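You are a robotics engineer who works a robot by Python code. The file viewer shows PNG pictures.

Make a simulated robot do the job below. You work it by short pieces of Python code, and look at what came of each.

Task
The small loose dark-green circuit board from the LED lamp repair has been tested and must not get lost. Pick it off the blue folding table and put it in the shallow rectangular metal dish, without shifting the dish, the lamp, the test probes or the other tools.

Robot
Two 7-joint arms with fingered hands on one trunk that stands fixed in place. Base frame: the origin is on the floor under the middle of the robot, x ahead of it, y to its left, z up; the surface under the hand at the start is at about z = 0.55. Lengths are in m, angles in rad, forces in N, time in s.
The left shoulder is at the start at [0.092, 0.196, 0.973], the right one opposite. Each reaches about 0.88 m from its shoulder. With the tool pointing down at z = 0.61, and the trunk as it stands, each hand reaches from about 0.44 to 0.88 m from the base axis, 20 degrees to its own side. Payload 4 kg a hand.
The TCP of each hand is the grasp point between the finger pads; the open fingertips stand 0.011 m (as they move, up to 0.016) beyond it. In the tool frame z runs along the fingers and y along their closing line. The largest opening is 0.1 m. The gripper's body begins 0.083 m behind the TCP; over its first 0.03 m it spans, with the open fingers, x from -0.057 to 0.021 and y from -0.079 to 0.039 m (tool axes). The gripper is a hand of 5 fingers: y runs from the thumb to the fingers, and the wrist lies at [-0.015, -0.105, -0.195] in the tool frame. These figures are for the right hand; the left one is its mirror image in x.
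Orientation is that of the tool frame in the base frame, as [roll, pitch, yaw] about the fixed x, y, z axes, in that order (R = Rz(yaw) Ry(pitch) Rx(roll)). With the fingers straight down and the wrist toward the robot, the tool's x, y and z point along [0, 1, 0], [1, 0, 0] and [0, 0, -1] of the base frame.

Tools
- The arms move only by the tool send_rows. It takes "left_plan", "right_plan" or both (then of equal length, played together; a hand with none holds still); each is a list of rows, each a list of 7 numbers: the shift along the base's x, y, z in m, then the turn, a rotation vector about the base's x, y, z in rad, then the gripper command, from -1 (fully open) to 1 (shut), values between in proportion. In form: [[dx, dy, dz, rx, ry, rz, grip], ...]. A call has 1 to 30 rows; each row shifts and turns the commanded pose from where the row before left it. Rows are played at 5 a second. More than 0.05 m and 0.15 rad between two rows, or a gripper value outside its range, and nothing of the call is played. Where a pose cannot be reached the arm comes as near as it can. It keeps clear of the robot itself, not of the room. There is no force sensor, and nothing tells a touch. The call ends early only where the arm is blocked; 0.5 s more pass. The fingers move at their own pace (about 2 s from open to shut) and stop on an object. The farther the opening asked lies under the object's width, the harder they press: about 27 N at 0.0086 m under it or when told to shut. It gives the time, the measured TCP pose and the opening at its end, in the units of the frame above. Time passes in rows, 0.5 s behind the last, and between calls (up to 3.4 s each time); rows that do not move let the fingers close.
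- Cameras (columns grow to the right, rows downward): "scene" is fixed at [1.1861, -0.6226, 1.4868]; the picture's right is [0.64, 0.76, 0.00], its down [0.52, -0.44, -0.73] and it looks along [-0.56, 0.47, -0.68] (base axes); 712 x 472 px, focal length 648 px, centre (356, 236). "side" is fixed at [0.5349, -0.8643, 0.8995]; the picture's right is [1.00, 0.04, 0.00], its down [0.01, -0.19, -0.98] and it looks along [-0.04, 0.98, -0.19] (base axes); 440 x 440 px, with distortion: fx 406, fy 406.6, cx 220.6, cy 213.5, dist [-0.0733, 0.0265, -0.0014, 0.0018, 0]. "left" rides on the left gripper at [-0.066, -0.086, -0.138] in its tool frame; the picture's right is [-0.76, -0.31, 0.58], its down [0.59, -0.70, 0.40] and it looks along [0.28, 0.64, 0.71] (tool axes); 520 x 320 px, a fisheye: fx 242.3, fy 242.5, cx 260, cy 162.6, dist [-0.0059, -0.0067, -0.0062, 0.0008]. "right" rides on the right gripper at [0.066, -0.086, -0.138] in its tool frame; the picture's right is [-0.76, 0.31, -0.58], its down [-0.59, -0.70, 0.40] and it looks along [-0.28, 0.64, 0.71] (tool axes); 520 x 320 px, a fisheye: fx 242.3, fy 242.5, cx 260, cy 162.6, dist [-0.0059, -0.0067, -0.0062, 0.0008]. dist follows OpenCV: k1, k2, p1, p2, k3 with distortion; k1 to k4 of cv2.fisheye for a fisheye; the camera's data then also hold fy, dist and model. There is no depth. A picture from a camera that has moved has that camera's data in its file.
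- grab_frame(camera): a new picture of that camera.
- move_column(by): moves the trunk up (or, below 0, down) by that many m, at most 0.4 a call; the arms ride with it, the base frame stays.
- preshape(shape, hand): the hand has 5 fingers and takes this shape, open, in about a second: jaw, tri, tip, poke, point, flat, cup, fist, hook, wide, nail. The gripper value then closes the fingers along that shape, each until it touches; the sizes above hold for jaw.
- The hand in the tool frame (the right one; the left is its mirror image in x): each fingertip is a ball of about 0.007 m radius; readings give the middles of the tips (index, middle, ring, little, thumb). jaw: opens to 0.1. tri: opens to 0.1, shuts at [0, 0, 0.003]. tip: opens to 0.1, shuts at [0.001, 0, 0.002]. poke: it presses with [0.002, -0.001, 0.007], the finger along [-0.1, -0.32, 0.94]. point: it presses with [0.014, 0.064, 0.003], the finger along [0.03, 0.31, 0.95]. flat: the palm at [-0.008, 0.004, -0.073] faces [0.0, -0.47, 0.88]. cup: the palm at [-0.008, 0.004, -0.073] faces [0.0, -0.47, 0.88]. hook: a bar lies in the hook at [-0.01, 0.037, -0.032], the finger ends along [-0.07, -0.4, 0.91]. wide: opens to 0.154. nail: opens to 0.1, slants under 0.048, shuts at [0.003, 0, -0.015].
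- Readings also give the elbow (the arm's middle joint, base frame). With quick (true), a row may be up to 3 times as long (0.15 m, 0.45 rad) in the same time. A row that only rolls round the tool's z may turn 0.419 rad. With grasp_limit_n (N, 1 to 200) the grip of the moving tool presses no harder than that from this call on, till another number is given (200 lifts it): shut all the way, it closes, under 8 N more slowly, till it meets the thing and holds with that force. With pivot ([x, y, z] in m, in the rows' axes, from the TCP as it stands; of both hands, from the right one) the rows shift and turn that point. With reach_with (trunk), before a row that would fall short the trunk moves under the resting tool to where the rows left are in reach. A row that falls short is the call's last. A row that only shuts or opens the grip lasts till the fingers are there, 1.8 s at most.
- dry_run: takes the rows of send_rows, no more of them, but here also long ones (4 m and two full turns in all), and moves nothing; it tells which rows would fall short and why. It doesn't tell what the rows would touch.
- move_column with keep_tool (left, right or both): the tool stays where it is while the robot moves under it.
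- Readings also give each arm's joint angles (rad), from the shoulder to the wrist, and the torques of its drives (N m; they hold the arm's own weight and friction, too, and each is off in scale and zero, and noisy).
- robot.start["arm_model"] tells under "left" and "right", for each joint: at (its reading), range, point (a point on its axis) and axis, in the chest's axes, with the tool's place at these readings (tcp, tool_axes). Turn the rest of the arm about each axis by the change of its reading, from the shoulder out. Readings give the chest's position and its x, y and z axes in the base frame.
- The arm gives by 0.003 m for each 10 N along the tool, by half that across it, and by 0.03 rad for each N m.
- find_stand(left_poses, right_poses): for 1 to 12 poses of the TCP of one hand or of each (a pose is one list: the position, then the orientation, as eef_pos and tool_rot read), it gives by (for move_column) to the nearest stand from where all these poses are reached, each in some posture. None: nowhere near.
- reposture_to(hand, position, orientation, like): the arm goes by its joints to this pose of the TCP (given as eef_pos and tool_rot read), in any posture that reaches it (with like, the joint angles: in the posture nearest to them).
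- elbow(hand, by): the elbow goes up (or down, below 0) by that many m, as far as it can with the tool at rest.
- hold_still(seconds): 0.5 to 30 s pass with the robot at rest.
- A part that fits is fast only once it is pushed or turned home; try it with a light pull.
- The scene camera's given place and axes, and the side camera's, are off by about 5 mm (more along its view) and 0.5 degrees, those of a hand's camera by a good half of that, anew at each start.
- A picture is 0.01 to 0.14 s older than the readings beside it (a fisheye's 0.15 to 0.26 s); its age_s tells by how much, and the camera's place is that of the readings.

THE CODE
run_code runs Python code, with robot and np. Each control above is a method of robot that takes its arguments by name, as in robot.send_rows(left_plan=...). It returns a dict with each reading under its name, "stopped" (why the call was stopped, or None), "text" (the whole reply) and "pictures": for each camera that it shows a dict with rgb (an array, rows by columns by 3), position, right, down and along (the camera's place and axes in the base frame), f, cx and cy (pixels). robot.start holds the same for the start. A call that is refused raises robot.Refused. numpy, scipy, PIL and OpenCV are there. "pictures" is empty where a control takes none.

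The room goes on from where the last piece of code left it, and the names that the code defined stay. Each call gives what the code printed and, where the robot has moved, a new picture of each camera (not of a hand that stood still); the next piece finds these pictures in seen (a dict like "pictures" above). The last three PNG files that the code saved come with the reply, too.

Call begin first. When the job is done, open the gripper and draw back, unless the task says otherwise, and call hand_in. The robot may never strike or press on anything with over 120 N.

Request:
begin()

```text
The code runs in /workdir/runs/start0.
t: 0.0
left_eef_pos: [0.6142, 0.1091, 0.8232]
left_tool_rot: [-3.141, -0.001, 1.571]
left_opening: 0.1
left_shape: jaw
left_fingertips: [[-0.006, 0.0552, 0.0002], [0.0105, 0.0566, 0.0044], [0.0278, 0.058, 0.0001], [0.0427, 0.0526, -0.0206], [0.0003, -0.0575, 0.0032]]
left_joint angles: [1.098, 0.236, -0.419, 1.93, 0.328, -2.011, 0.524]
left_joint torques: [13.05, 1.07, 3.46, 5.79, -0.35, 0.77, 0.22]
left_elbow: [0.3644, 0.2654, 0.7749]
right_eef_pos: [0.5709, -0.2934, 0.8037]
right_tool_rot: [3.141, -0.002, 1.572]
right_opening: 0.0998
right_shape: jaw
right_fingertips: [[0.0064, 0.0539, 0.0002], [-0.0117, 0.0565, 0.0031], [-0.0277, 0.0563, 0.0007], [-0.0432, 0.0529, -0.0205], [0.0003, -0.0584, 0.0034]]
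right_joint angles: [1.157, 1.136, -0.696, 2.066, -2.131, 1.447, -2.403]
right_joint torques: [12.61, 6.46, 7.73, 0.72, -0.49, -0.57, 0.01]
right_elbow: [0.2354, -0.4978, 0.8928]
trunk travel left (down, up): [-0.175, 0.572]
chest position: [0.072, -0.0011, 0.979]
chest axes: [[0.97, 0.0005, -0.2431], [-0.0004, 1.0, 0.0001], [0.2431, 0.0, 0.97]]
at 0 s; pictures: scene, right, left, side
```

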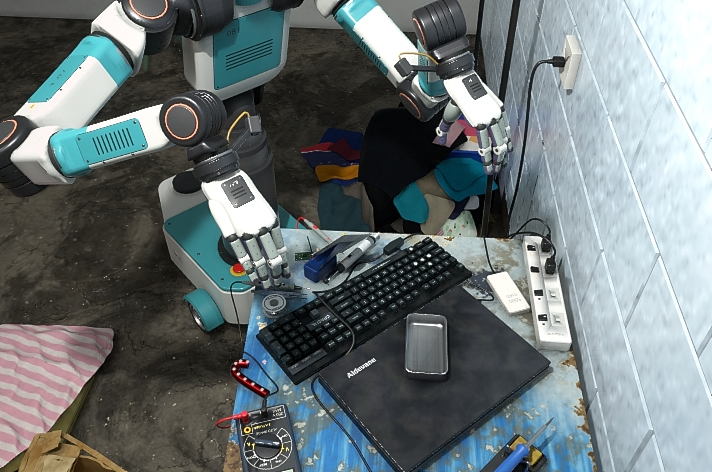

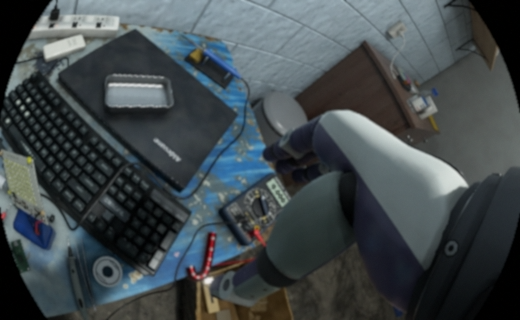

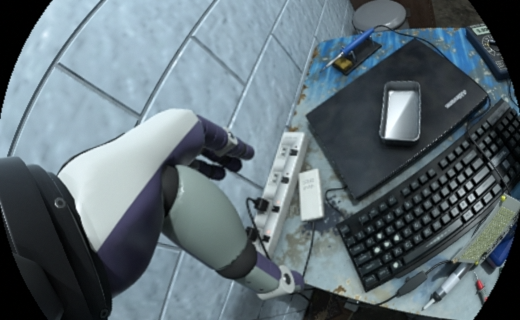

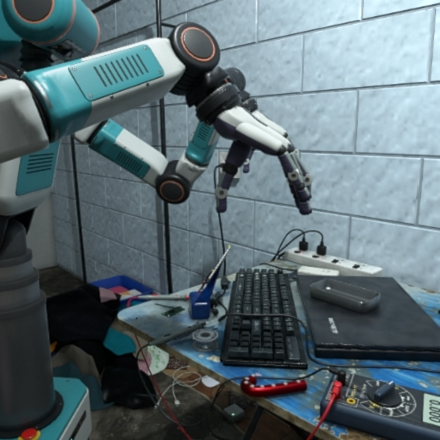

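```python
from PIL import Image
import cv2, json
S=robot.start
print(S.keys())
for k,v in S['pictures'].items():
    print(k,{a:(b if a!='rgb' else b.shape) for a,b in v.items()})
print(S['arm_model'])
def crop(p,box,sc,name):
    im=Image.fromarray(p['rgb']).crop(box)
    im=im.resize((int(im.width*sc),int(im.height*sc)),Image.BICUBIC); im.save(name)
crop(S['pictures']['scene'],(230,190,430,330),5,'a.png')
crop(S['pictures']['right'],(0,130,180,320),5,'b.png')
crop(S['pictures']['side'],(100,230,280,380),5,'c.png')
```

```text
dict_keys(['stopped', 'text', 't', 'left_eef_pos', 'left_tool_rot', 'left_opening', 'left_shape', 'left_fingertips', 'left_joint angles', 'left_joint torques', 'left_elbow', 'right_eef_pos', 'right_tool_rot', 'right_opening', 'right_shape', 'right_fingertips', 'right_joint angles', 'right_joint torques', 'right_elbow', 'trunk travel left (down, up)', 'chest position', 'chest axes', 'pictures', 'arm_model'])
scene {'position': array([ 1.1861, -0.6226,  1.4868]), 'right': array([0.6441, 0.7649, 0.    ]), 'down': array([ 0.5218, -0.4394, -0.7311]), 'along': array([-0.5593,  0.471 , -0.6822]), 'f': 648.4, 'cx': 356.0, 'cy': 236.0, 'age_s': 0.09, 'rgb': (472, 712, 3)}
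right {'position': array([ 0.4839, -0.2267,  0.9415]), 'right': array([ 0.3079, -0.7569,  0.5764]), 'down': array([-0.704 , -0.5888, -0.3971]), 'along': array([ 0.6399, -0.2835, -0.7142]), 'f': 242.3, 'cx': 260.0, 'cy': 162.6, 'fy': 242.5, 'dist': array([-0.0059, -0.0067, -0.0062,  0.0008]), 'model': 'fisheye', 'age_s': 0.22, 'rgb': (320, 520, 3)}
left {'position': array([0.5291, 0.0427, 0.9621]), 'right': array([-0.3065, -0.757 , -0.5772]), 'down': array([-0.7037,  0.5886, -0.3981]), 'along': array([ 0.641 ,  0.2841, -0.713 ]), 'f': 242.3, 'cx': 260.0, 'cy': 162.6, 'fy': 242.5, 'dist': array([-0.0059, -0.0067, -0.0062,  0.0008]), 'model': 'fisheye', 'age_s': 0.192, 'rgb': (320, 520, 3)}
side {'position': array([ 0.5349, -0.8643,  0.8995]), 'right': array([0.9991, 0.0435, 0.    ]), 'down': array([ 0.0082, -0.1878, -0.9822]), 'along': array([-0.0428,  0.9812, -0.1879]), 'f': 406.0, 'cx': 220.6, 'cy': 213.5, 'fy': 406.6, 'dist': array([-0.0733,  0.0265, -0.0014,  0.0018,  0.    ]), 'model': 'radial', 'age_s': 0.082, 'rgb': (440, 440, 3)}
{'left': {'at': [1.09851, 0.23527, -0.41888, 1.93103, 0.32865, -2.00992, 0.52342], 'range': [[-1.15192, 2.96706], [-0.40143, 2.56563], [-2.56563, 2.56563], [0.03491, 2.51327], [-2.86234, 2.86234], [-2.00713, 2.00713], [-3.00197, 3.00197]], 'point': [[0.0195, 0.1253, 0.0002], [0.0195, 0.1963, 0.0002], [0.1087, 0.2203, -0.0453], [0.332, 0.2642, -0.128], [0.3784, 0.2208, -0.0434], [0.4133, 0.1234, 0.1455], [0.4561, 0.1234, 0.1109]], 'axis': [[0.0, -1.0, 0.0001], [0.4545, 0.0001, 0.8908], [-0.8662, -0.2331, 0.442], [0.0049, -0.8884, -0.459], [-0.1622, 0.4522, -0.877], [-0.3138, -0.8663, -0.3887], [-0.7778, -0.0002, 0.6285]], 'slides': [False, False, False, False, False, False, False], 'tcp': [0.5628, 0.1084, -0.0181], 'tool_axes': [[-0.0004, 1.0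, -0.0002], [0.97, 0.0004, 0.243], [0.243, -0.0001, -0.97]]}, 'right': {'at': [1.15715, 1.13691, -0.69551, 2.06595, -2.13087, 1.4474, -2.40314], 'range': [[-1.15192, 2.96706], [-0.40143, 2.56563], [-2.56563, 2.56563], [0.03491, 2.51327], [-2.86234, 2.86234], [-2.00713, 2.00713], [-3.00197, 3.00197]], 'point': [[0.0195, -0.1251, 0.0002], [0.0195, -0.1961, 0.0002], [0.0591, -0.2895, -0.0171], [0.1772, -0.4993, -0.0434], [0.2561, -0.452, 0.0089], [0.376, -0.308, 0.1152], [0.4188, -0.308, 0.0807]], 'axis': [[0.0, -1.0, 0.0001], [-0.4015, -0.0001, -0.9159], [0.385, -0.9074, -0.1687], [-0.3807, -0.3227, 0.8666], [0.5568, 0.6682, 0.4934], [-0.4232, 0.7394, -0.5236], [0.7778, 0.0002, -0.6285]], 'slides': [False, False, False, False, False, False, False], 'tcp': [0.5254, -0.293, -0.0483], 'tool_axes': [[-0.0003, 1.0, -0.0001], [0.97, 0.0003, 0.243], [0.243, 0.0, -0.97]]}}
at 0 s; pictures: a.png, b.png, c.png
```

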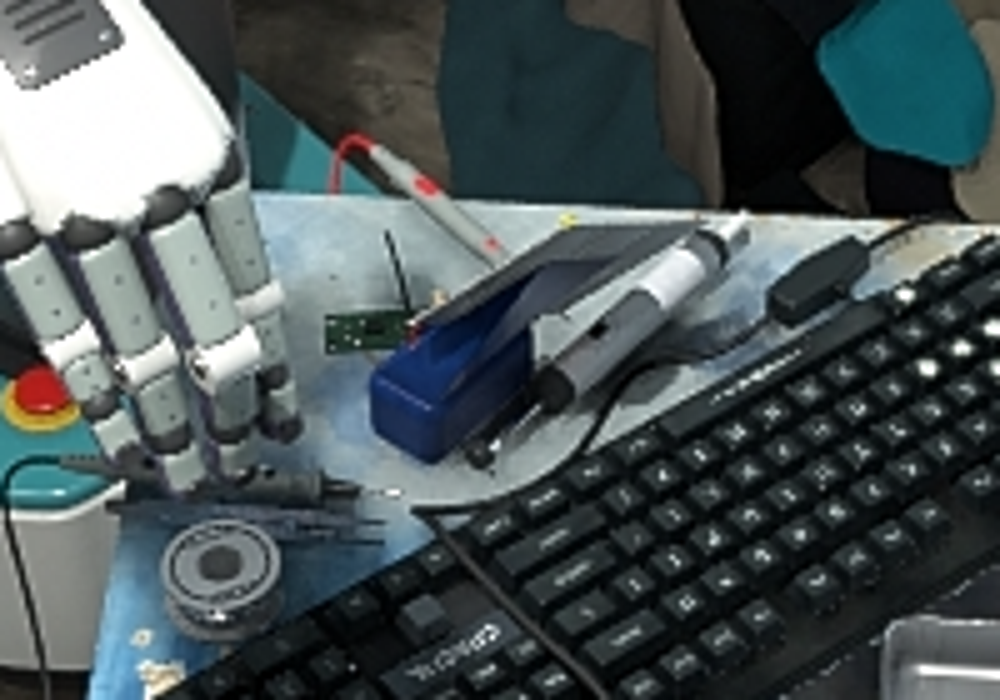

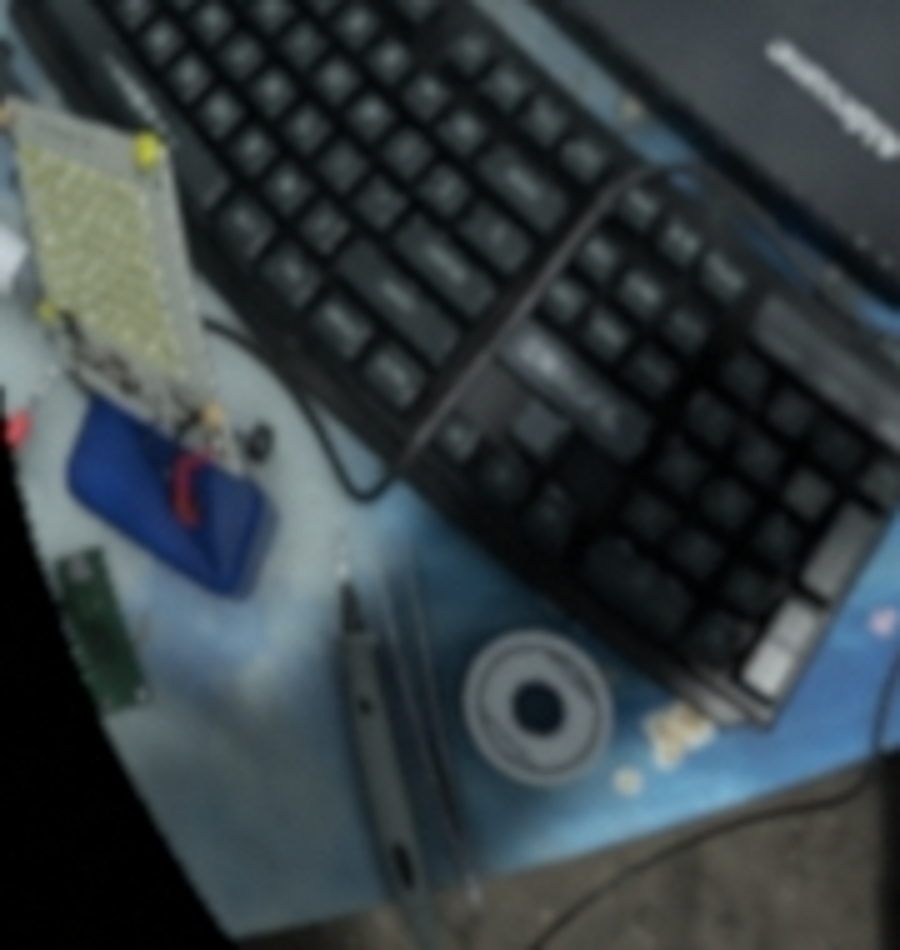

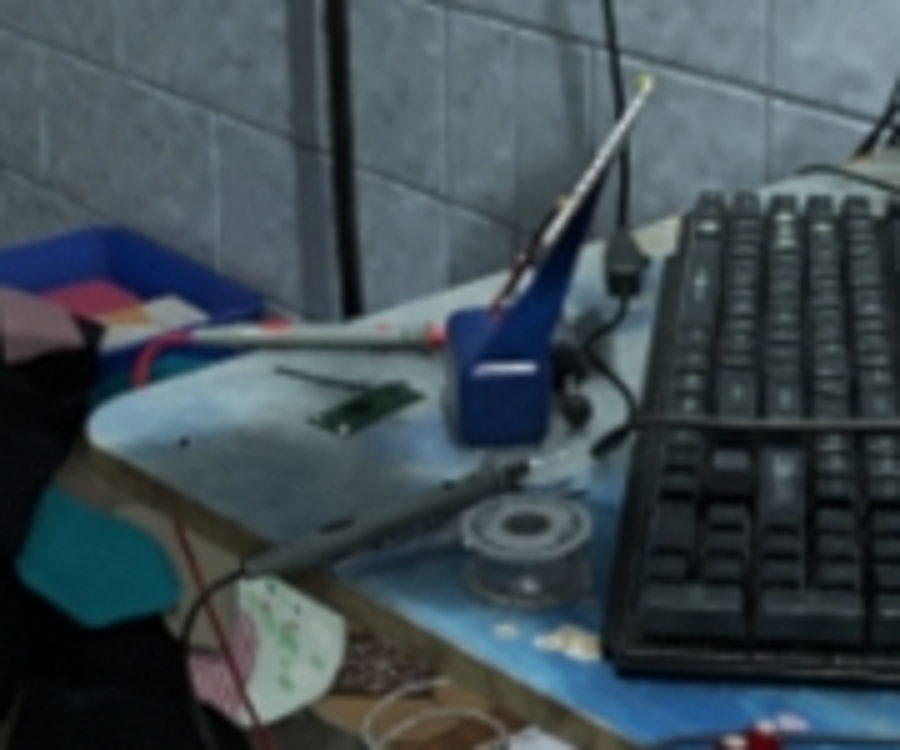

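```python
from scipy.spatial.transform import Rotation as Rot
def ray(p,u,v):
    K=np.array([[p['f'],0,p['cx']],[0,p.get('fy',p['f']),p['cy']],[0,0,1.]])
    pt=np.array([[[u,v]]],float)
    m=p.get('model')
    if m=='fisheye': x,y=cv2.fisheye.undistortPoints(pt,K,np.array(p['dist']))[0,0]
    elif m=='radial': x,y=cv2.undistortPoints(pt,K,np.array(p['dist']))[0,0]
    else: x,y=(u-p['cx'])/p['f'],(v-p['cy'])/p['f']
    d=x*p['right']+y*p['down']+p['along']
    return np.array(p['position']),d/np.linalg.norm(d)
def onz(p,u,v,z):
    o,d=ray(p,u,v); return o+d*(z-o[2])/d[2]
def proj(p,X):
    X=np.atleast_2d(X)-p['position']
    c=np.stack([X@p['right'],X@p['down'],X@p['along']],1)
    K=np.array([[p['f'],0,p['cx']],[0,p.get('fy',p['f']),p['cy']],[0,0,1.]])
    m=p.get('model')
    if m=='fisheye': return cv2.fisheye.projectPoints(c[:,None,:],np.zeros(3),np.zeros(3),K,np.array(p['dist']))[0][:,0]
    if m=='radial': return cv2.projectPoints(c[:,None,:],np.zeros(3),np.zeros(3),K,np.array(p['dist']))[0][:,0]
    return c[:,:2]/c[:,2:]*p['f']+[p['cx'],p['cy']]
def tri(obs):
    A=np.zeros((3,3));b=np.zeros(3);R=[]
    for p,u,v in obs:
        o,d=ray(p,u,v);M=np.eye(3)-np.outer(d,d);A+=M;b+=M@o;R.append((o,M))
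    X=np.linalg.solve(A,b)
    return X,[round(float(np.linalg.norm(M@(X-o))),4) for o,M in R]
np.set_printoptions(precision=4,suppress=True)
P0=S['pictures']
sc,sd,rc,lc=P0['scene'],P0['side'],P0['right'],P0['left']
def A(x,y): return (sc,230+x/5-.5,190+y/5-.5)
def B(x,y): return (rc,x/5-.5,130+y/5-.5)
def C(x,y): return (sd,100+x/5-.5,230+y/5-.5)
print('corner near right',tri([A(326,355),B(148,702),C(343,437)]))
print('corner near left',tri([A(326,313),B(105,715),C(305,420)]))
print('corner far right',tri([B(100,545),C(424,397)]))
print('corner far left',tri([B(57,557),C(398,381)]))
print('spool top',tri([A(220,565),B(538,708),C(526,524)]))
print('lamp top',tri([A(568,220),B(146,150),C(645,82)]))
for n,o in [('nr',A(326,355)),('nl',A(326,313)),('fl',A(408,311)),('fr',A(408,350)),('wire end',A(387,232)),('wire',A(408,305))]:
    print(n,onz(*o,0.55))
for n,o in [('nr',B(148,702)),('nl',B(105,715)),('fl',B(57,557)),('fr',B(100,545))]:
    print(n,onz(*o,0.55))
for n,o in [('nr',C(343,437)),('nl',C(305,420)),('fl',C(398,381)),('fr',C(424,397)),('wire end',C(277,371))]:
    print(n,onz(*o,0.55))
crop(sc,(380,290,480,400),8,'a.png')
crop(rc,(90,55,190,130),8,'b.png')
crop(sd,(290,260,400,330),8,'c.png')
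```

```text
corner near right (array([ 0.3979, -0.1216,  0.55  ]), [0.0038, 0.0021, 0.0023])
corner near left (array([ 0.3816, -0.1101,  0.5522]), [0.0054, 0.0039, 0.0029])
corner far right (array([ 0.4267, -0.0834,  0.5481]), [0.0013, 0.0013])
corner far left (array([ 0.4132, -0.0726,  0.5503]), [0.0002, 0.0002])
spool top (array([ 0.4795, -0.2285,  0.5709]), [0.0041, 0.0019, 0.003])
lamp top (array([ 0.516 , -0.0891,  0.6887]), [0.004, 0.0019, 0.0026])
nr [ 0.3936 -0.1183  0.55  ]
nl [ 0.3739 -0.1039  0.55  ]
fl [ 0.3947 -0.0773  0.55  ]
fr [ 0.4128 -0.0911  0.55  ]
wire end [ 0.3508 -0.0552  0.55  ]
wire [ 0.3919 -0.0752  0.55  ]
nr [ 0.3998 -0.1226  0.55  ]
nl [ 0.3847 -0.1115  0.55  ]
fl [ 0.4133 -0.0725  0.55  ]
fr [ 0.4283 -0.084   0.55  ]
nr [ 0.399  -0.1269  0.55  ]
nl [ 0.381  -0.1122  0.55  ]
fl [ 0.413 -0.072  0.55 ]
fr [ 0.426  -0.0874  0.55  ]
wire end [ 0.36   -0.0646  0.55  ]
at 0 s; pictures: a.png, b.png, c.png
```

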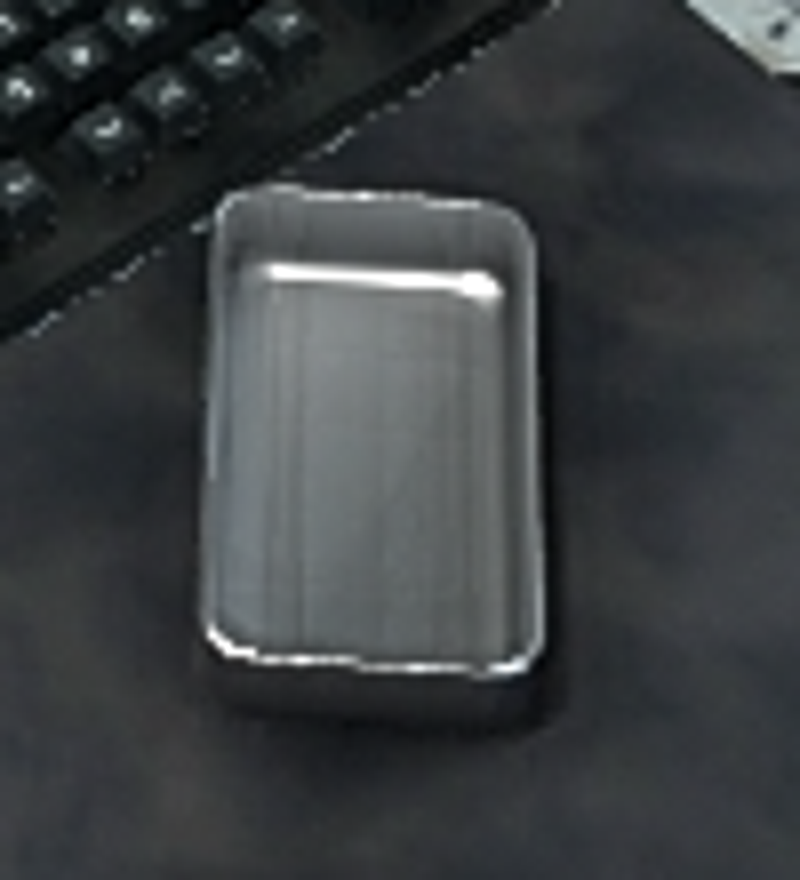

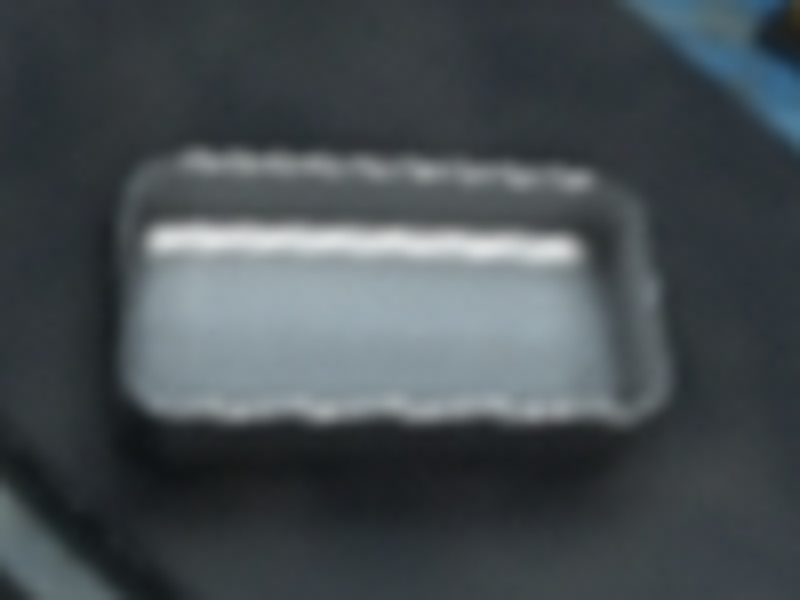

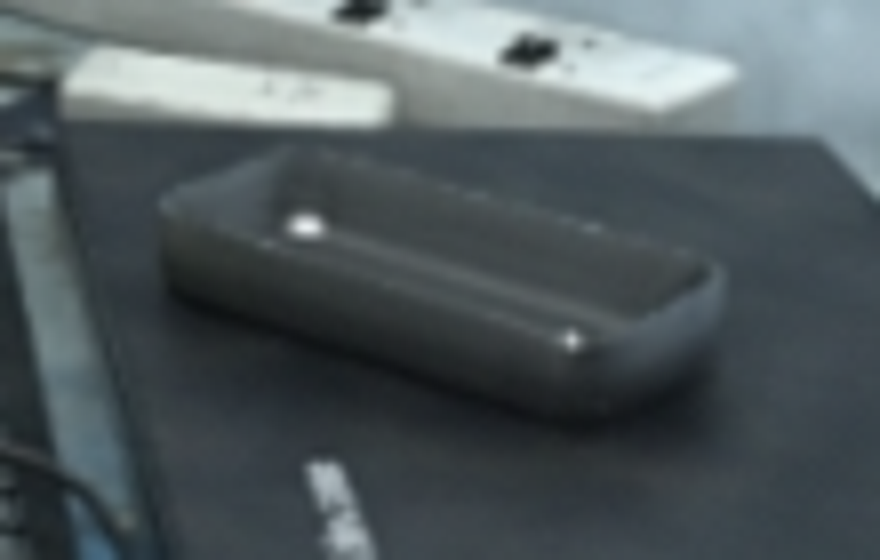

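```python
def A2(x,y): return (sc,380+x/8-.5,290+y/8-.5)
def B2(x,y): return (rc,90+x/8-.5,55+y/8-.5)
def C2(x,y): return (sd,290+x/8-.5,260+y/8-.5)
print(tri([A2(222,195),B2(135,405),C2(160,205)]))
print(tri([A2(527,212),B2(140,165),C2(295,147)]))
print(tri([A2(530,662),B2(625,190),C2(720,268)]))
print(tri([A2(212,645),B2(655,412),C2(590,345)]))
def Rtool(yaw):  # yaw offset from the standard
    return Rot.from_euler('xyz',[np.pi,0,np.pi/2+yaw])
def pose(p,yaw): return list(p)+list(Rtool(yaw).as_euler('xyz'))
for h in ['right','left']:
    for yw in [-37,143]:
        try:
            r=robot.find_stand(**{h+'_poses':[pose([0.405,-0.097,0.56],np.radians(yw)),pose([0.405,-0.097,0.70],np.radians(yw))]})
            print(h,yw,r['text'] if isinstance(r,dict) else r)
        except Exception as e: print(h,yw,e)
def delta(h,r,p,R):
    cur=np.array(r[h+'_eef_pos']); Rc=Rot.from_euler('xyz',r[h+'_tool_rot'])
    return list(np.array(p)-cur)+list((R*Rc.inv()).as_rotvec())
d=delta('right',S,[0.405,-0.097,0.78],Rtool(np.radians(-37)))
print(robot.dry_run(right_plan=[d+[-1],[0,0,-0.1,0,0,0,-1],[0,0,-0.12,0,0,0,-1]])['text'])
d=delta('left',S,[0.405,-0.097,0.78],Rtool(np.radians(-37)))
print(robot.dry_run(left_plan=[d+[-1],[0,0,-0.1,0,0,0,-1],[0,0,-0.12,0,0,0,-1]])['text'])
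```

```text
(array([ 0.6795, -0.0781,  0.6053]), [0.0039, 0.0009, 0.0033])
(array([ 0.7254, -0.031 ,  0.6047]), [0.0043, 0.0025, 0.0032])
(array([ 0.809 , -0.1164,  0.6054]), [0.0046, 0.0018, 0.0035])
(array([ 0.7635, -0.1613,  0.6036]), [0.0041, 0.0012, 0.0033])
right -37 by: 0.0
right 143 by: 0.0
left -37 by: 0.0
left 143 by: -0.1
every row is in reach
right fingertips at the last pose, as now bent (base frame): [[0.453, -0.125, 0.56], [0.444, -0.14, 0.556], [0.434, -0.153, 0.56], [0.422, -0.163, 0.581], [0.359, -0.062, 0.557]]
every row is in reach
left fingertips at the last pose, as now bent (base frame): [[0.446, -0.136, 0.561], [0.458, -0.123, 0.556], [0.469, -0.11, 0.56], [0.474, -0.095, 0.581], [0.359, -0.063, 0.557]]
at 0 s; pictures: scene, side
```

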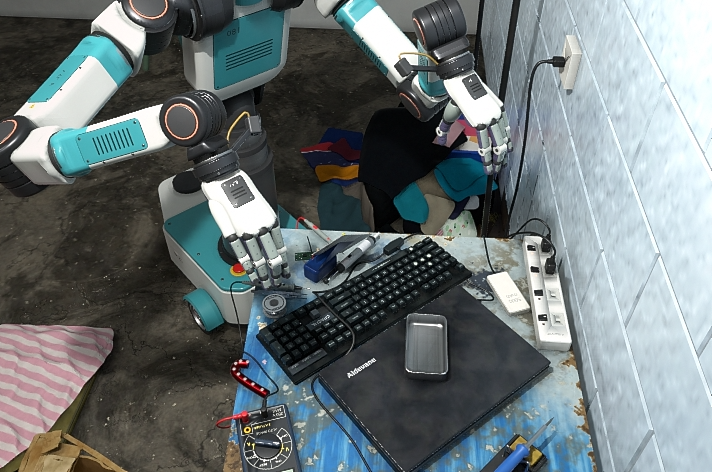

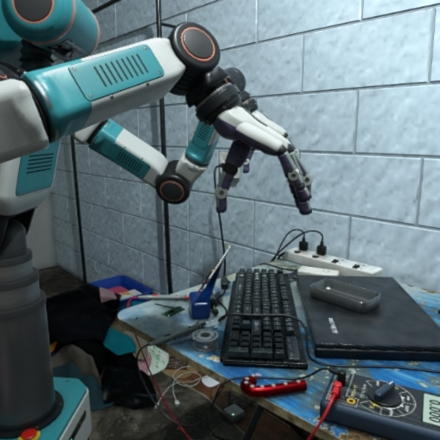

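```python
last=robot.preshape(shape='nail',hand='right')
print(last['text'])
G={'right':-1}
def show(r,h='right'):
    print('t',r['t'],'stopped',r['stopped'],'pos',r[h+'_eef_pos'],'rot',r[h+'_tool_rot'],'open',r[h+'_opening'])
    print('  tips',r[h+'_fingertips']); print('  q',r[h+'_joint angles'],'tau',r[h+'_joint torques'],'elbow',r[h+'_elbow'])
cmd={'p':np.array(S['right_eef_pos']),'R':Rot.from_euler('xyz',S['right_tool_rot'])}
def go(p=None,R=None,g=None,step=0.03,rstep=0.1,hold=0,**kw):
    global last
    p=cmd['p'] if p is None else np.array(p,float); R=cmd['R'] if R is None else R
    if g is not None: G['right']=g
    dp=p-cmd['p']; dr=(R*cmd['R'].inv()).as_rotvec()
    n=int(max(1,np.ceil(np.linalg.norm(dp)/step-1e-6),np.ceil(np.linalg.norm(dr)/rstep-1e-6)))
    rows=[[float(x) for x in list(dp/n)+list(dr/n)+[G['right']]]]*n+[[0,0,0,0,0,0,float(G['right'])]]*hold
    for i in range(0,len(rows),30):
        last=robot.send_rows(right_plan=rows[i:i+30],**kw)
        if last['stopped']: print(last['text']); break
    cmd['p']=p;cmd['R']=R
    show(last); return last
go(g=-0.3,hold=2)
```

```text
t: 0.9
left_eef_pos: [0.6146, 0.109, 0.8236]
left_tool_rot: [-3.139, -0.001, 1.569]
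left_opening: 0.1
left_shape: jaw
left_fingertips: [[-0.006, 0.0552, 0.0002], [0.0105, 0.0566, 0.0044], [0.0278, 0.058, 0.0001], [0.0427, 0.0526, -0.0206], [0.0003, -0.0575, 0.0032]]
left_joint angles: [1.1, 0.234, -0.419, 1.929, 0.328, -2.011, 0.524]
left_joint torques: [12.6, 1.0, 3.52, 5.43, -0.36, 0.72, 0.25]
left_elbow: [0.3645, 0.2621, 0.7726]
right_eef_pos: [0.5709, -0.293, 0.8036]
right_tool_rot: [-3.14, -0.002, 1.572]
right_opening: 0.0996
right_shape: nail
right_fingertips: [[0.0015, 0.0544, 0.0005], [-0.009, -0.0102, -0.0294], [-0.0241, -0.0148, -0.0353], [-0.0343, -0.0134, -0.0422], [0.0003, -0.0584, 0.0034]]
right_joint angles: [1.157, 1.136, -0.696, 2.066, -2.131, 1.449, -2.402]
right_joint torques: [12.98, 6.0, 7.7, 0.76, -0.46, -0.51, 0.0]
right_elbow: [0.2354, -0.4978, 0.8928]
trunk travel left (down, up): [-0.175, 0.572]
chest position: [0.072, -0.0012, 0.979]
chest axes: [[0.97, 0.0005, -0.2432], [-0.0004, 1.0, 0.0001], [0.2432, 0.0, 0.97]]
t 3.8 stopped None pos [0.5706, -0.2937, 0.8029] rot [-3.14, -0.002, 1.573] open 0.0684
  tips [[0.001, 0.0239, -0.0032], [-0.0076, -0.0173, -0.0457], [-0.023, -0.0187, -0.0534], [-0.0328, -0.0171, -0.0613], [0.001, -0.0257, 0.0017]]
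  q [1.157, 1.14, -0.693, 2.068, -2.128, 1.447, -2.403] tau [12.05, 7.03, 7.71, 0.72, -0.43, -0.52, 0.01] elbow [0.232, -0.5014, 0.8955]
at 4 s; pictures: scene, right, side
```

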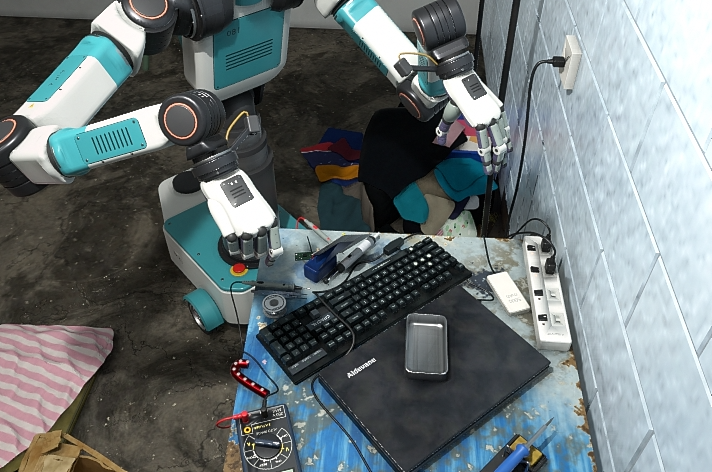

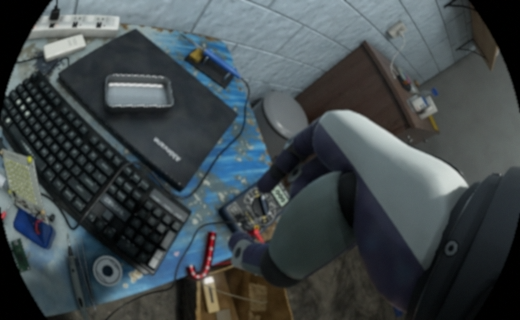

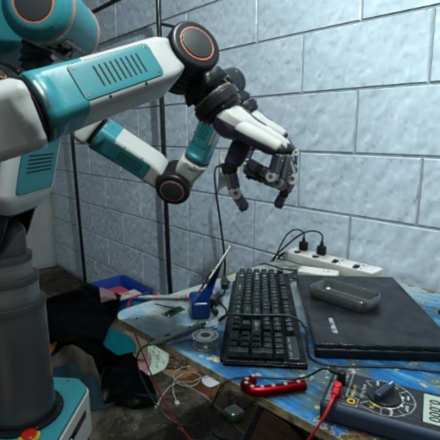

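```python
tab=[]
for g in [-0.3,0.0,0.2,0.35,0.5,0.65,0.8,1.0]:
    G['right']=g
    last=robot.send_rows(right_plan=[[0,0,0,0,0,0,g]]*3)
    t=np.array(last['right_fingertips'])
    print(g,last['right_opening'],t[0],t[4],'sep',t[0,1]-t[4,1],'mid',(t[0]+t[4])/2, t[1],t[3])
go(g=0.3,hold=2)
go([0.405,-0.097,0.76],Rtool(np.radians(-37)))
```

```text
-0.3 0.0684 [ 0.0004  0.0253 -0.0024] [ 0.001  -0.0257  0.0017] sep 0.051000000000000004 mid [ 0.0007 -0.0002 -0.0003] [-0.0087 -0.0158 -0.0486] [-0.0317 -0.0167 -0.0631]
0.0 0.0496 [ 0.0013  0.0324 -0.0131] [ 0.0005 -0.0323 -0.0125] sep 0.06470000000000001 mid [ 0.0009  0.     -0.0128] [-0.009  -0.0117 -0.0321] [-0.033  -0.0165 -0.0483]
0.2 0.0398 [ 0.0022  0.0263 -0.0134] [ 0.0021 -0.0276 -0.0143] sep 0.0539 mid [ 0.0022 -0.0006 -0.0139] [-0.009  -0.0117 -0.0321] [-0.033  -0.0165 -0.0483]
0.35 0.0317 [ 0.0023  0.0224 -0.0136] [ 0.0019 -0.0246 -0.0161] sep 0.047 mid [ 0.0021 -0.0011 -0.0148] [-0.009  -0.0117 -0.0321] [-0.033  -0.0165 -0.0483]
0.5 0.0249 [ 0.0028  0.0198 -0.0136] [ 0.0023 -0.0201 -0.0157] sep 0.039900000000000005 mid [ 0.0026 -0.0001 -0.0146] [-0.009  -0.0117 -0.0321] [-0.033  -0.0165 -0.0483]
0.65 0.0174 [ 0.003   0.0157 -0.0137] [ 0.0023 -0.0173 -0.0154] sep 0.033 mid [ 0.0027 -0.0008 -0.0146] [-0.0094 -0.0122 -0.0334] [-0.033  -0.0165 -0.0483]
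0.8 0.0098 [ 0.0034  0.0131 -0.0149] [ 0.0017 -0.0117 -0.0151] sep 0.024800000000000003 mid [ 0.0025  0.0007 -0.015 ] [-0.0081 -0.0122 -0.0318] [-0.0327 -0.0165 -0.0479]
1.0 0.0 [ 0.005   0.0027 -0.018 ] [ 0.0023 -0.0057 -0.0168] sep 0.008400000000000001 mid [ 0.0037 -0.0015 -0.0174] [-0.0078 -0.0138 -0.0352] [-0.032  -0.0171 -0.0506]
t 15.7 stopped None pos [0.5713, -0.2923, 0.8027] rot [-3.14, -0.002, 1.572] open 0.035
  tips [[0.0013, 0.0247, -0.015], [-0.0087, -0.0119, -0.0319], [-0.0235, -0.0175, -0.0408], [-0.0326, -0.0166, -0.0487], [0.0025, -0.0244, -0.0138]]
  q [1.159, 1.136, -0.695, 2.068, -2.129, 1.449, -2.402] tau [12.57, 6.43, 7.75, 0.73, -0.45, -0.52, 0.0] elbow [0.2352, -0.5005, 0.8916]
t 17.9 stopped None pos [0.4043, -0.099, 0.7602] rot [3.14, -0.001, 0.921] open 0.0351
  tips [[0.0013, 0.0247, -0.015], [-0.0087, -0.0119, -0.0319], [-0.0235, -0.0175, -0.0408], [-0.0326, -0.0166, -0.0487], [0.0002, -0.0254, -0.0154]]
  q [1.874, 0.553, -1.7, 2.505, -1.974, 2.019, -0.607] tau [13.21, -0.06, 5.98, -0.16, -0.32, 0.51, -0.04] elbow [0.3982, -0.3483, 0.9867]
at 18 s; pictures: scene, right, side
```

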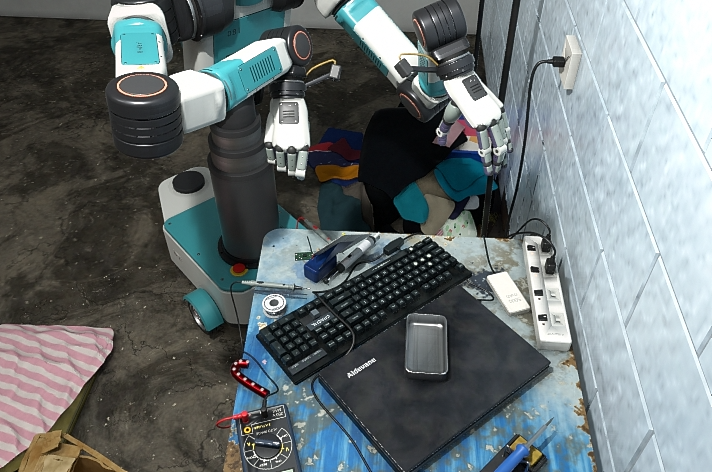

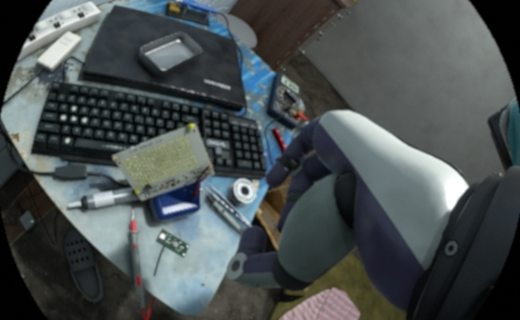

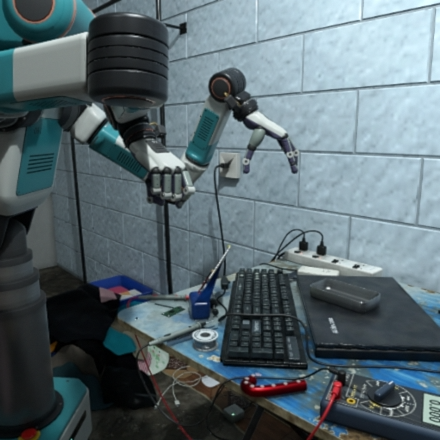

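```python
P1=dict(seen)
crop(seen['right'],(110,180,260,320),6,'a.png')
go([0.405,-0.097,0.65],hold=2)
P2={c:robot.grab_frame(camera=c)['pictures'][c] for c in ['right','side','scene']}
crop(P2['right'],(120,150,300,320),6,'b.png')
crop(P2['side'],(110,200,260,360),6,'c.png')
```

```text
t 19.2 stopped None pos [0.407, -0.0975, 0.6498] rot [-3.138, -0.002, 0.926] open 0.0351
  tips [[0.0013, 0.0247, -0.015], [-0.0087, -0.0119, -0.0319], [-0.0235, -0.0175, -0.0408], [-0.0326, -0.0166, -0.0487], [0.0002, -0.0254, -0.0154]]
  q [1.902, 0.426, -2.149, 2.405, -2.213, 1.742, -0.424] tau [14.76, 0.56, 5.53, 0.92, -0.31, 0.58, -0.04] elbow [0.4153, -0.3137, 0.9847]
at 19 s; pictures: scene, right, side, a.png, b.png, c.png
```

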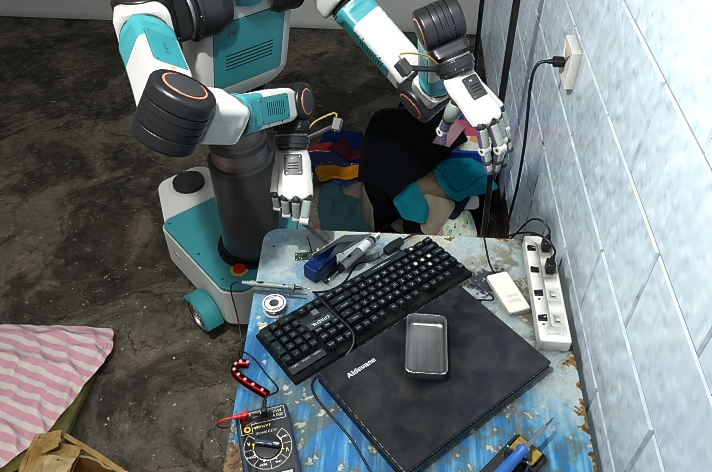

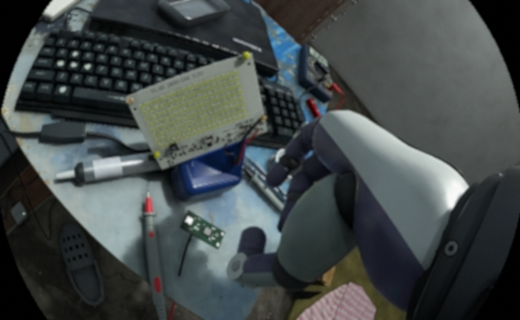

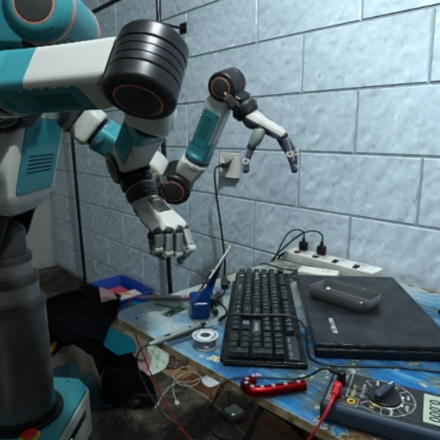

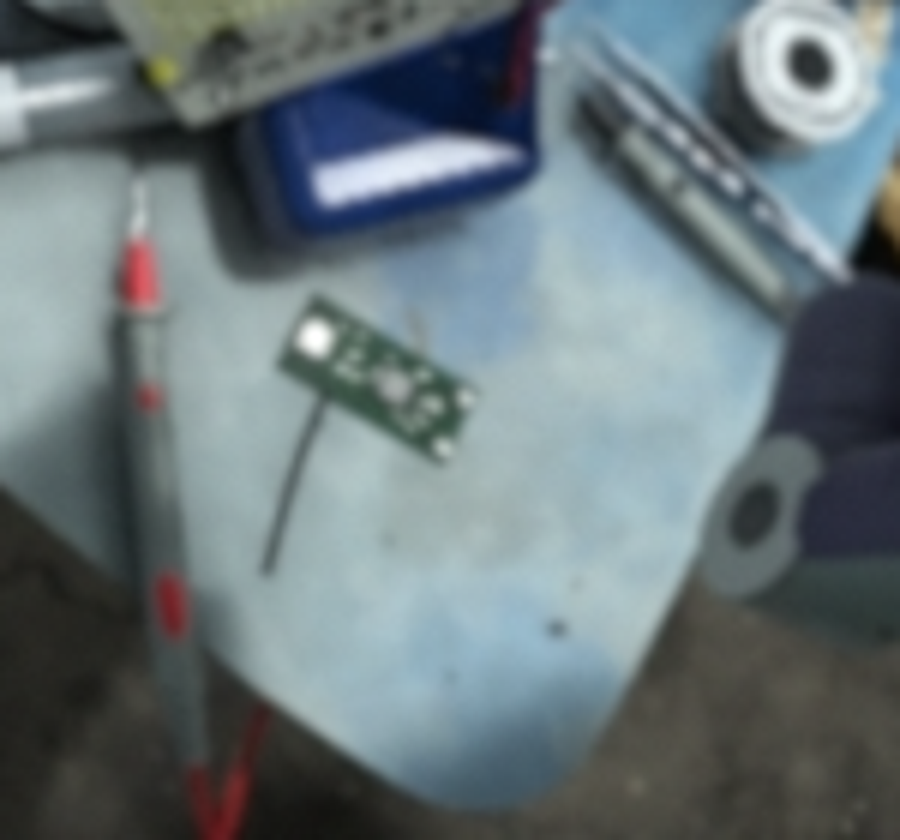

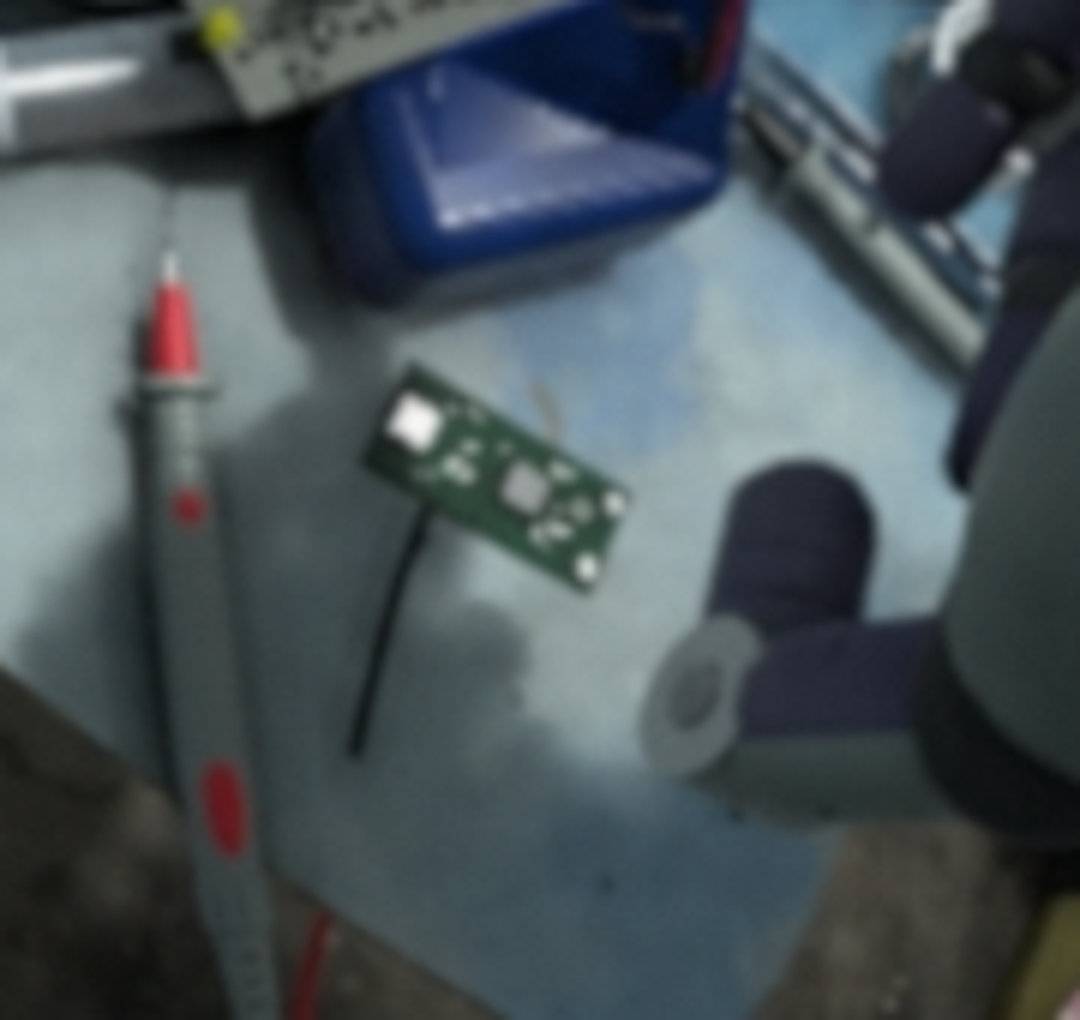

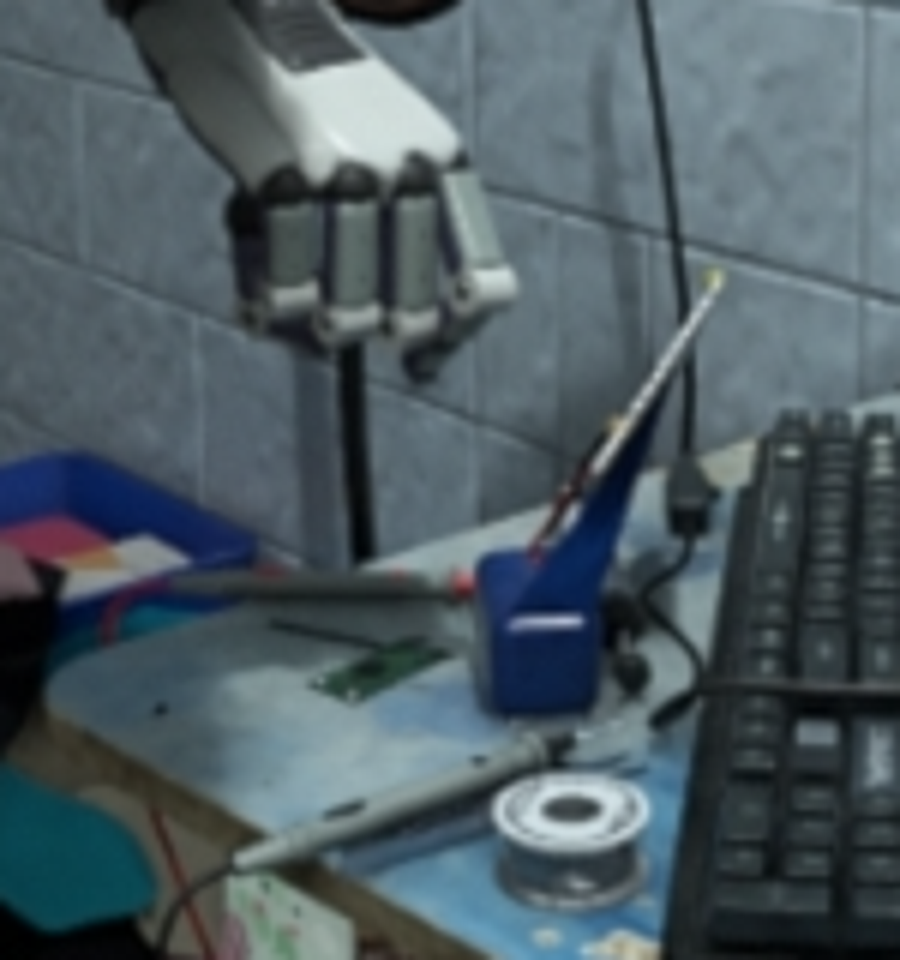

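```python
def a(x,y): return (P1['right'],110+x/6-.5,180+y/6-.5)
def b(x,y): return (P2['right'],120+x/6-.5,150+y/6-.5)
def c(x,y): return (P2['side'],110+x/6-.5,200+y/6-.5)
pts={'fr':[(314,292),(412,360),(449,655)],'fl':[(276,364),(360,462),(412,638)],'nl':[(447,467),(590,595),(307,685)],'nr':[(482,390),(634,491),(352,703)],'w0':[(324,400),(428,510),(385,648)],'w1':[(267,575),(355,757),(272,624)]}
for k,(pa,pb,pc) in pts.items():
    print(k,tri([a(*pa),b(*pb),c(*pc)]),tri([a(*pa),b(*pb)])[0],onz(*a(*pa),0.5515),onz(*b(*pb),0.5515))
print('lamp near-left top',tri([a(305,232),b(415,268),c(478,562)]))
print('lamp near-right top',tri([a(540,172),b(724,190),c(492,628)]))
print('lamp bottom',onz(*c(490,712),0.55),onz(*c(595,712),0.55),onz(*b(375,305),0.55))
print('lamp panel right low',tri([(P2['right'],264,118),c(615,425)]))
print('lamp top right',tri([(P2['right'],247,56),c(714,278)]))
# index knuckle in tool frame
def totool(X,r=None):
    r=r or last
    return Rot.from_euler('xyz',r['right_tool_rot']).inv().apply(np.array(X)-r['right_eef_pos'])
print('idx dip', totool(tri([b(955,40),c(470,295)])[0]))
crop(P2['scene'],(250,140,370,300),6,'a.png')
crop(P2['right'],(200,80,380,300),5,'b.png')
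```

```text
fr (array([ 0.4285, -0.0844,  0.5498]), [0.0008, 0.0021, 0.0029]) [ 0.429  -0.0825  0.5551] [ 0.429  -0.0837  0.5515] [ 0.4303 -0.0836  0.5515]
fl (array([ 0.4122, -0.072 ,  0.5499]), [0.0002, 0.001, 0.0012]) [ 0.4126 -0.0716  0.551 ] [ 0.4122 -0.0717  0.5515] [ 0.4129 -0.0713  0.5515]
nl (array([ 0.3834, -0.1114,  0.5494]), [0.0002, 0.0021, 0.0021]) [ 0.3844 -0.111   0.5499] [ 0.3833 -0.1105  0.5515] [ 0.3853 -0.1101  0.5515]
nr (array([ 0.4012, -0.1243,  0.5495]), [0.0004, 0.0022, 0.0025]) [ 0.4022 -0.1228  0.5523] [ 0.4013 -0.1233  0.5515] [ 0.4032 -0.123   0.5515]
w0 (array([ 0.4032, -0.0826,  0.5505]), [0.0005, 0.0006, 0.0001]) [ 0.403  -0.0816  0.5537] [ 0.4027 -0.0823  0.5515] [ 0.4037 -0.0823  0.5515]
w1 (array([ 0.3619, -0.0622,  0.5494]), [0.001, 0.0017, 0.0025]) [ 0.3634 -0.0604  0.5557] [ 0.3627 -0.0611  0.5515] [ 0.3637 -0.0617  0.5515]
lamp near-left top (array([ 0.4373, -0.0757,  0.5805]), [0.0009, 0.0014, 0.0021])
lamp near-right top (array([ 0.4492, -0.1353,  0.5823]), [0.0003, 0.0021, 0.0023])
lamp bottom [ 0.4451 -0.1301  0.55  ] [ 0.4793 -0.1284  0.55  ] [ 0.4408 -0.0785  0.55  ]
lamp panel right low (array([ 0.4873, -0.1279,  0.6489]), [0.0011, 0.0011])
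lamp top right (array([ 0.5171, -0.0902,  0.687 ]), [0.0006, 0.0006])
idx dip [ 0.0145  0.0243 -0.0322]
at 19 s; pictures: a.png, b.png
```

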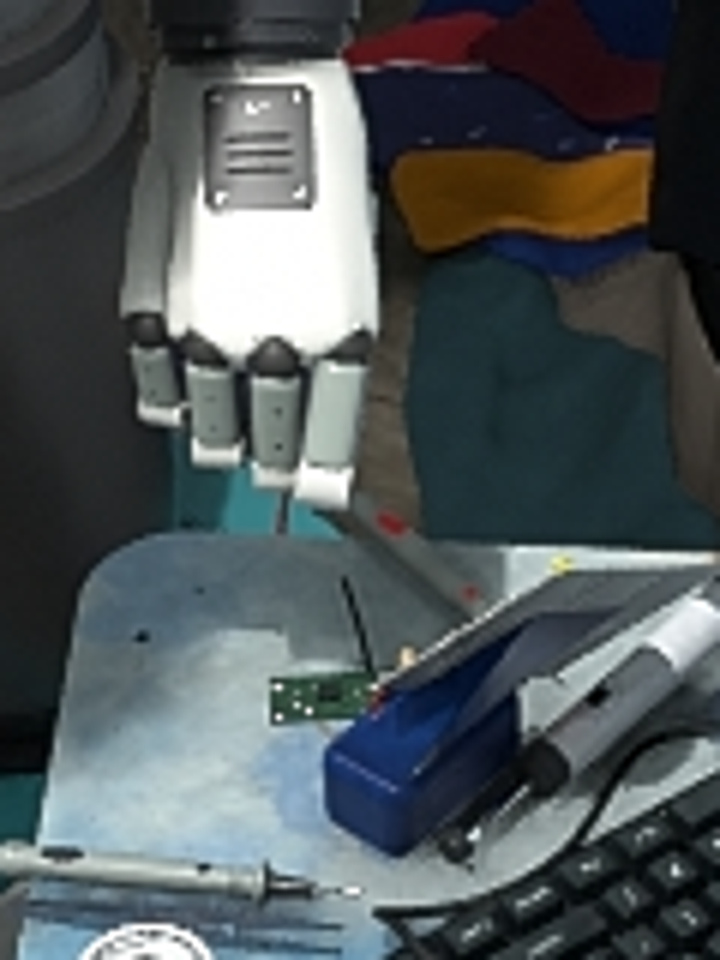

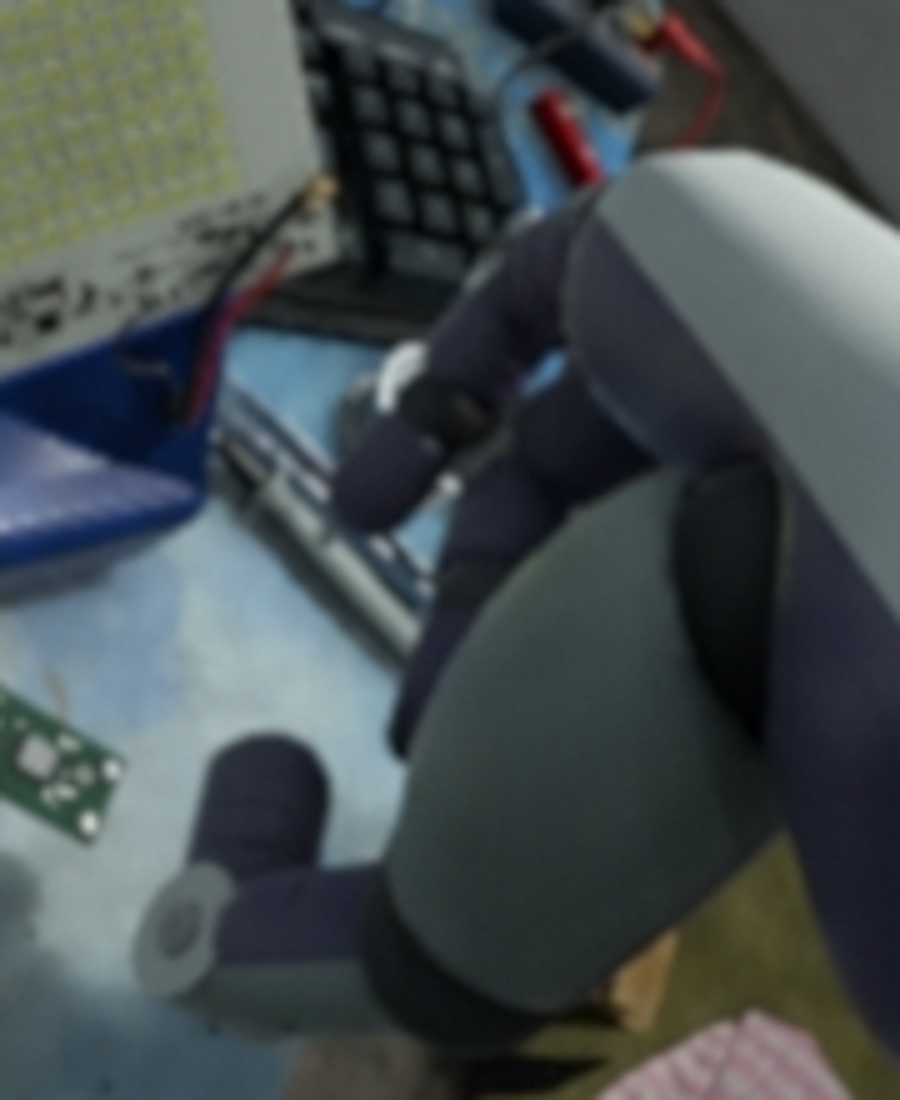

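```python
from PIL import ImageDraw
def ortho(p,x0,x1,y0,y1,z,res=0.0003,grid=0.02):
    xs=np.arange(x1,x0,-res); ys=np.arange(y1,y0,-res)
    X,Y=np.meshgrid(xs,ys,indexing='ij')
    uv=proj(p,np.stack([X.ravel(),Y.ravel(),np.full(X.size,z)],1)).reshape(*X.shape,2).astype(np.float32)
    im=Image.fromarray(cv2.remap(p['rgb'],uv[...,0],uv[...,1],cv2.INTER_CUBIC))
    d=ImageDraw.Draw(im,'RGBA')
    if grid:
        for x in np.arange(np.ceil(x0/grid)*grid,x1,grid):
            r=(x1-x)/res; d.line([(0,r),(im.width,r)],fill=(255,255,0,70)); d.text((2,r),'%.2f'%x,fill=(255,255,0,255))
        for y in np.arange(np.ceil(y0/grid)*grid,y1,grid):
            cc=(y1-y)/res; d.line([(cc,0),(cc,im.height)],fill=(255,255,0,70)); d.text((cc,2),'%.2f'%y,fill=(255,255,0,255))
    return im
ortho(P1['right'],0.28,0.52,-0.26,0.02,0.551).save('a.png')
ortho(P2['scene'],0.28,0.52,-0.26,0.02,0.551).save('b.png')
ortho(P0['right'],0.28,0.52,-0.26,0.02,0.551).save('c.png')
print('PIP',totool(tri([(P2['scene'],250+325/6-.5,140+485/6-.5),c(490,285)])[0]))
print('tip px in side crop',(proj(P2['side'],np.array(last['right_eef_pos'])+Rot.from_euler('xyz',last['right_tool_rot']).apply(last['right_fingertips']))+.5-[110,200])*6)
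print('tip px in right crop',(proj(P2['right'],np.array(last['right_eef_pos'])+Rot.from_euler('xyz',last['right_tool_rot']).apply(last['right_fingertips']))+.5-[200,80])*5)
```

```text
PIP [ 0.0025  0.0456 -0.0445]
tip px in side crop [[436.7401 356.9442]
 [335.1647 293.0263]
 [289.182  273.1265]
 [269.123  255.6423]
 [328.4548 327.6048]]
tip px in right crop [[386.0558 469.4111]
 [452.9571 683.4761]
 [576.419  762.9917]
 [673.3672 775.8775]
 [286.9738 768.0155]]
at 19 s; pictures: a.png, b.png, c.png
```

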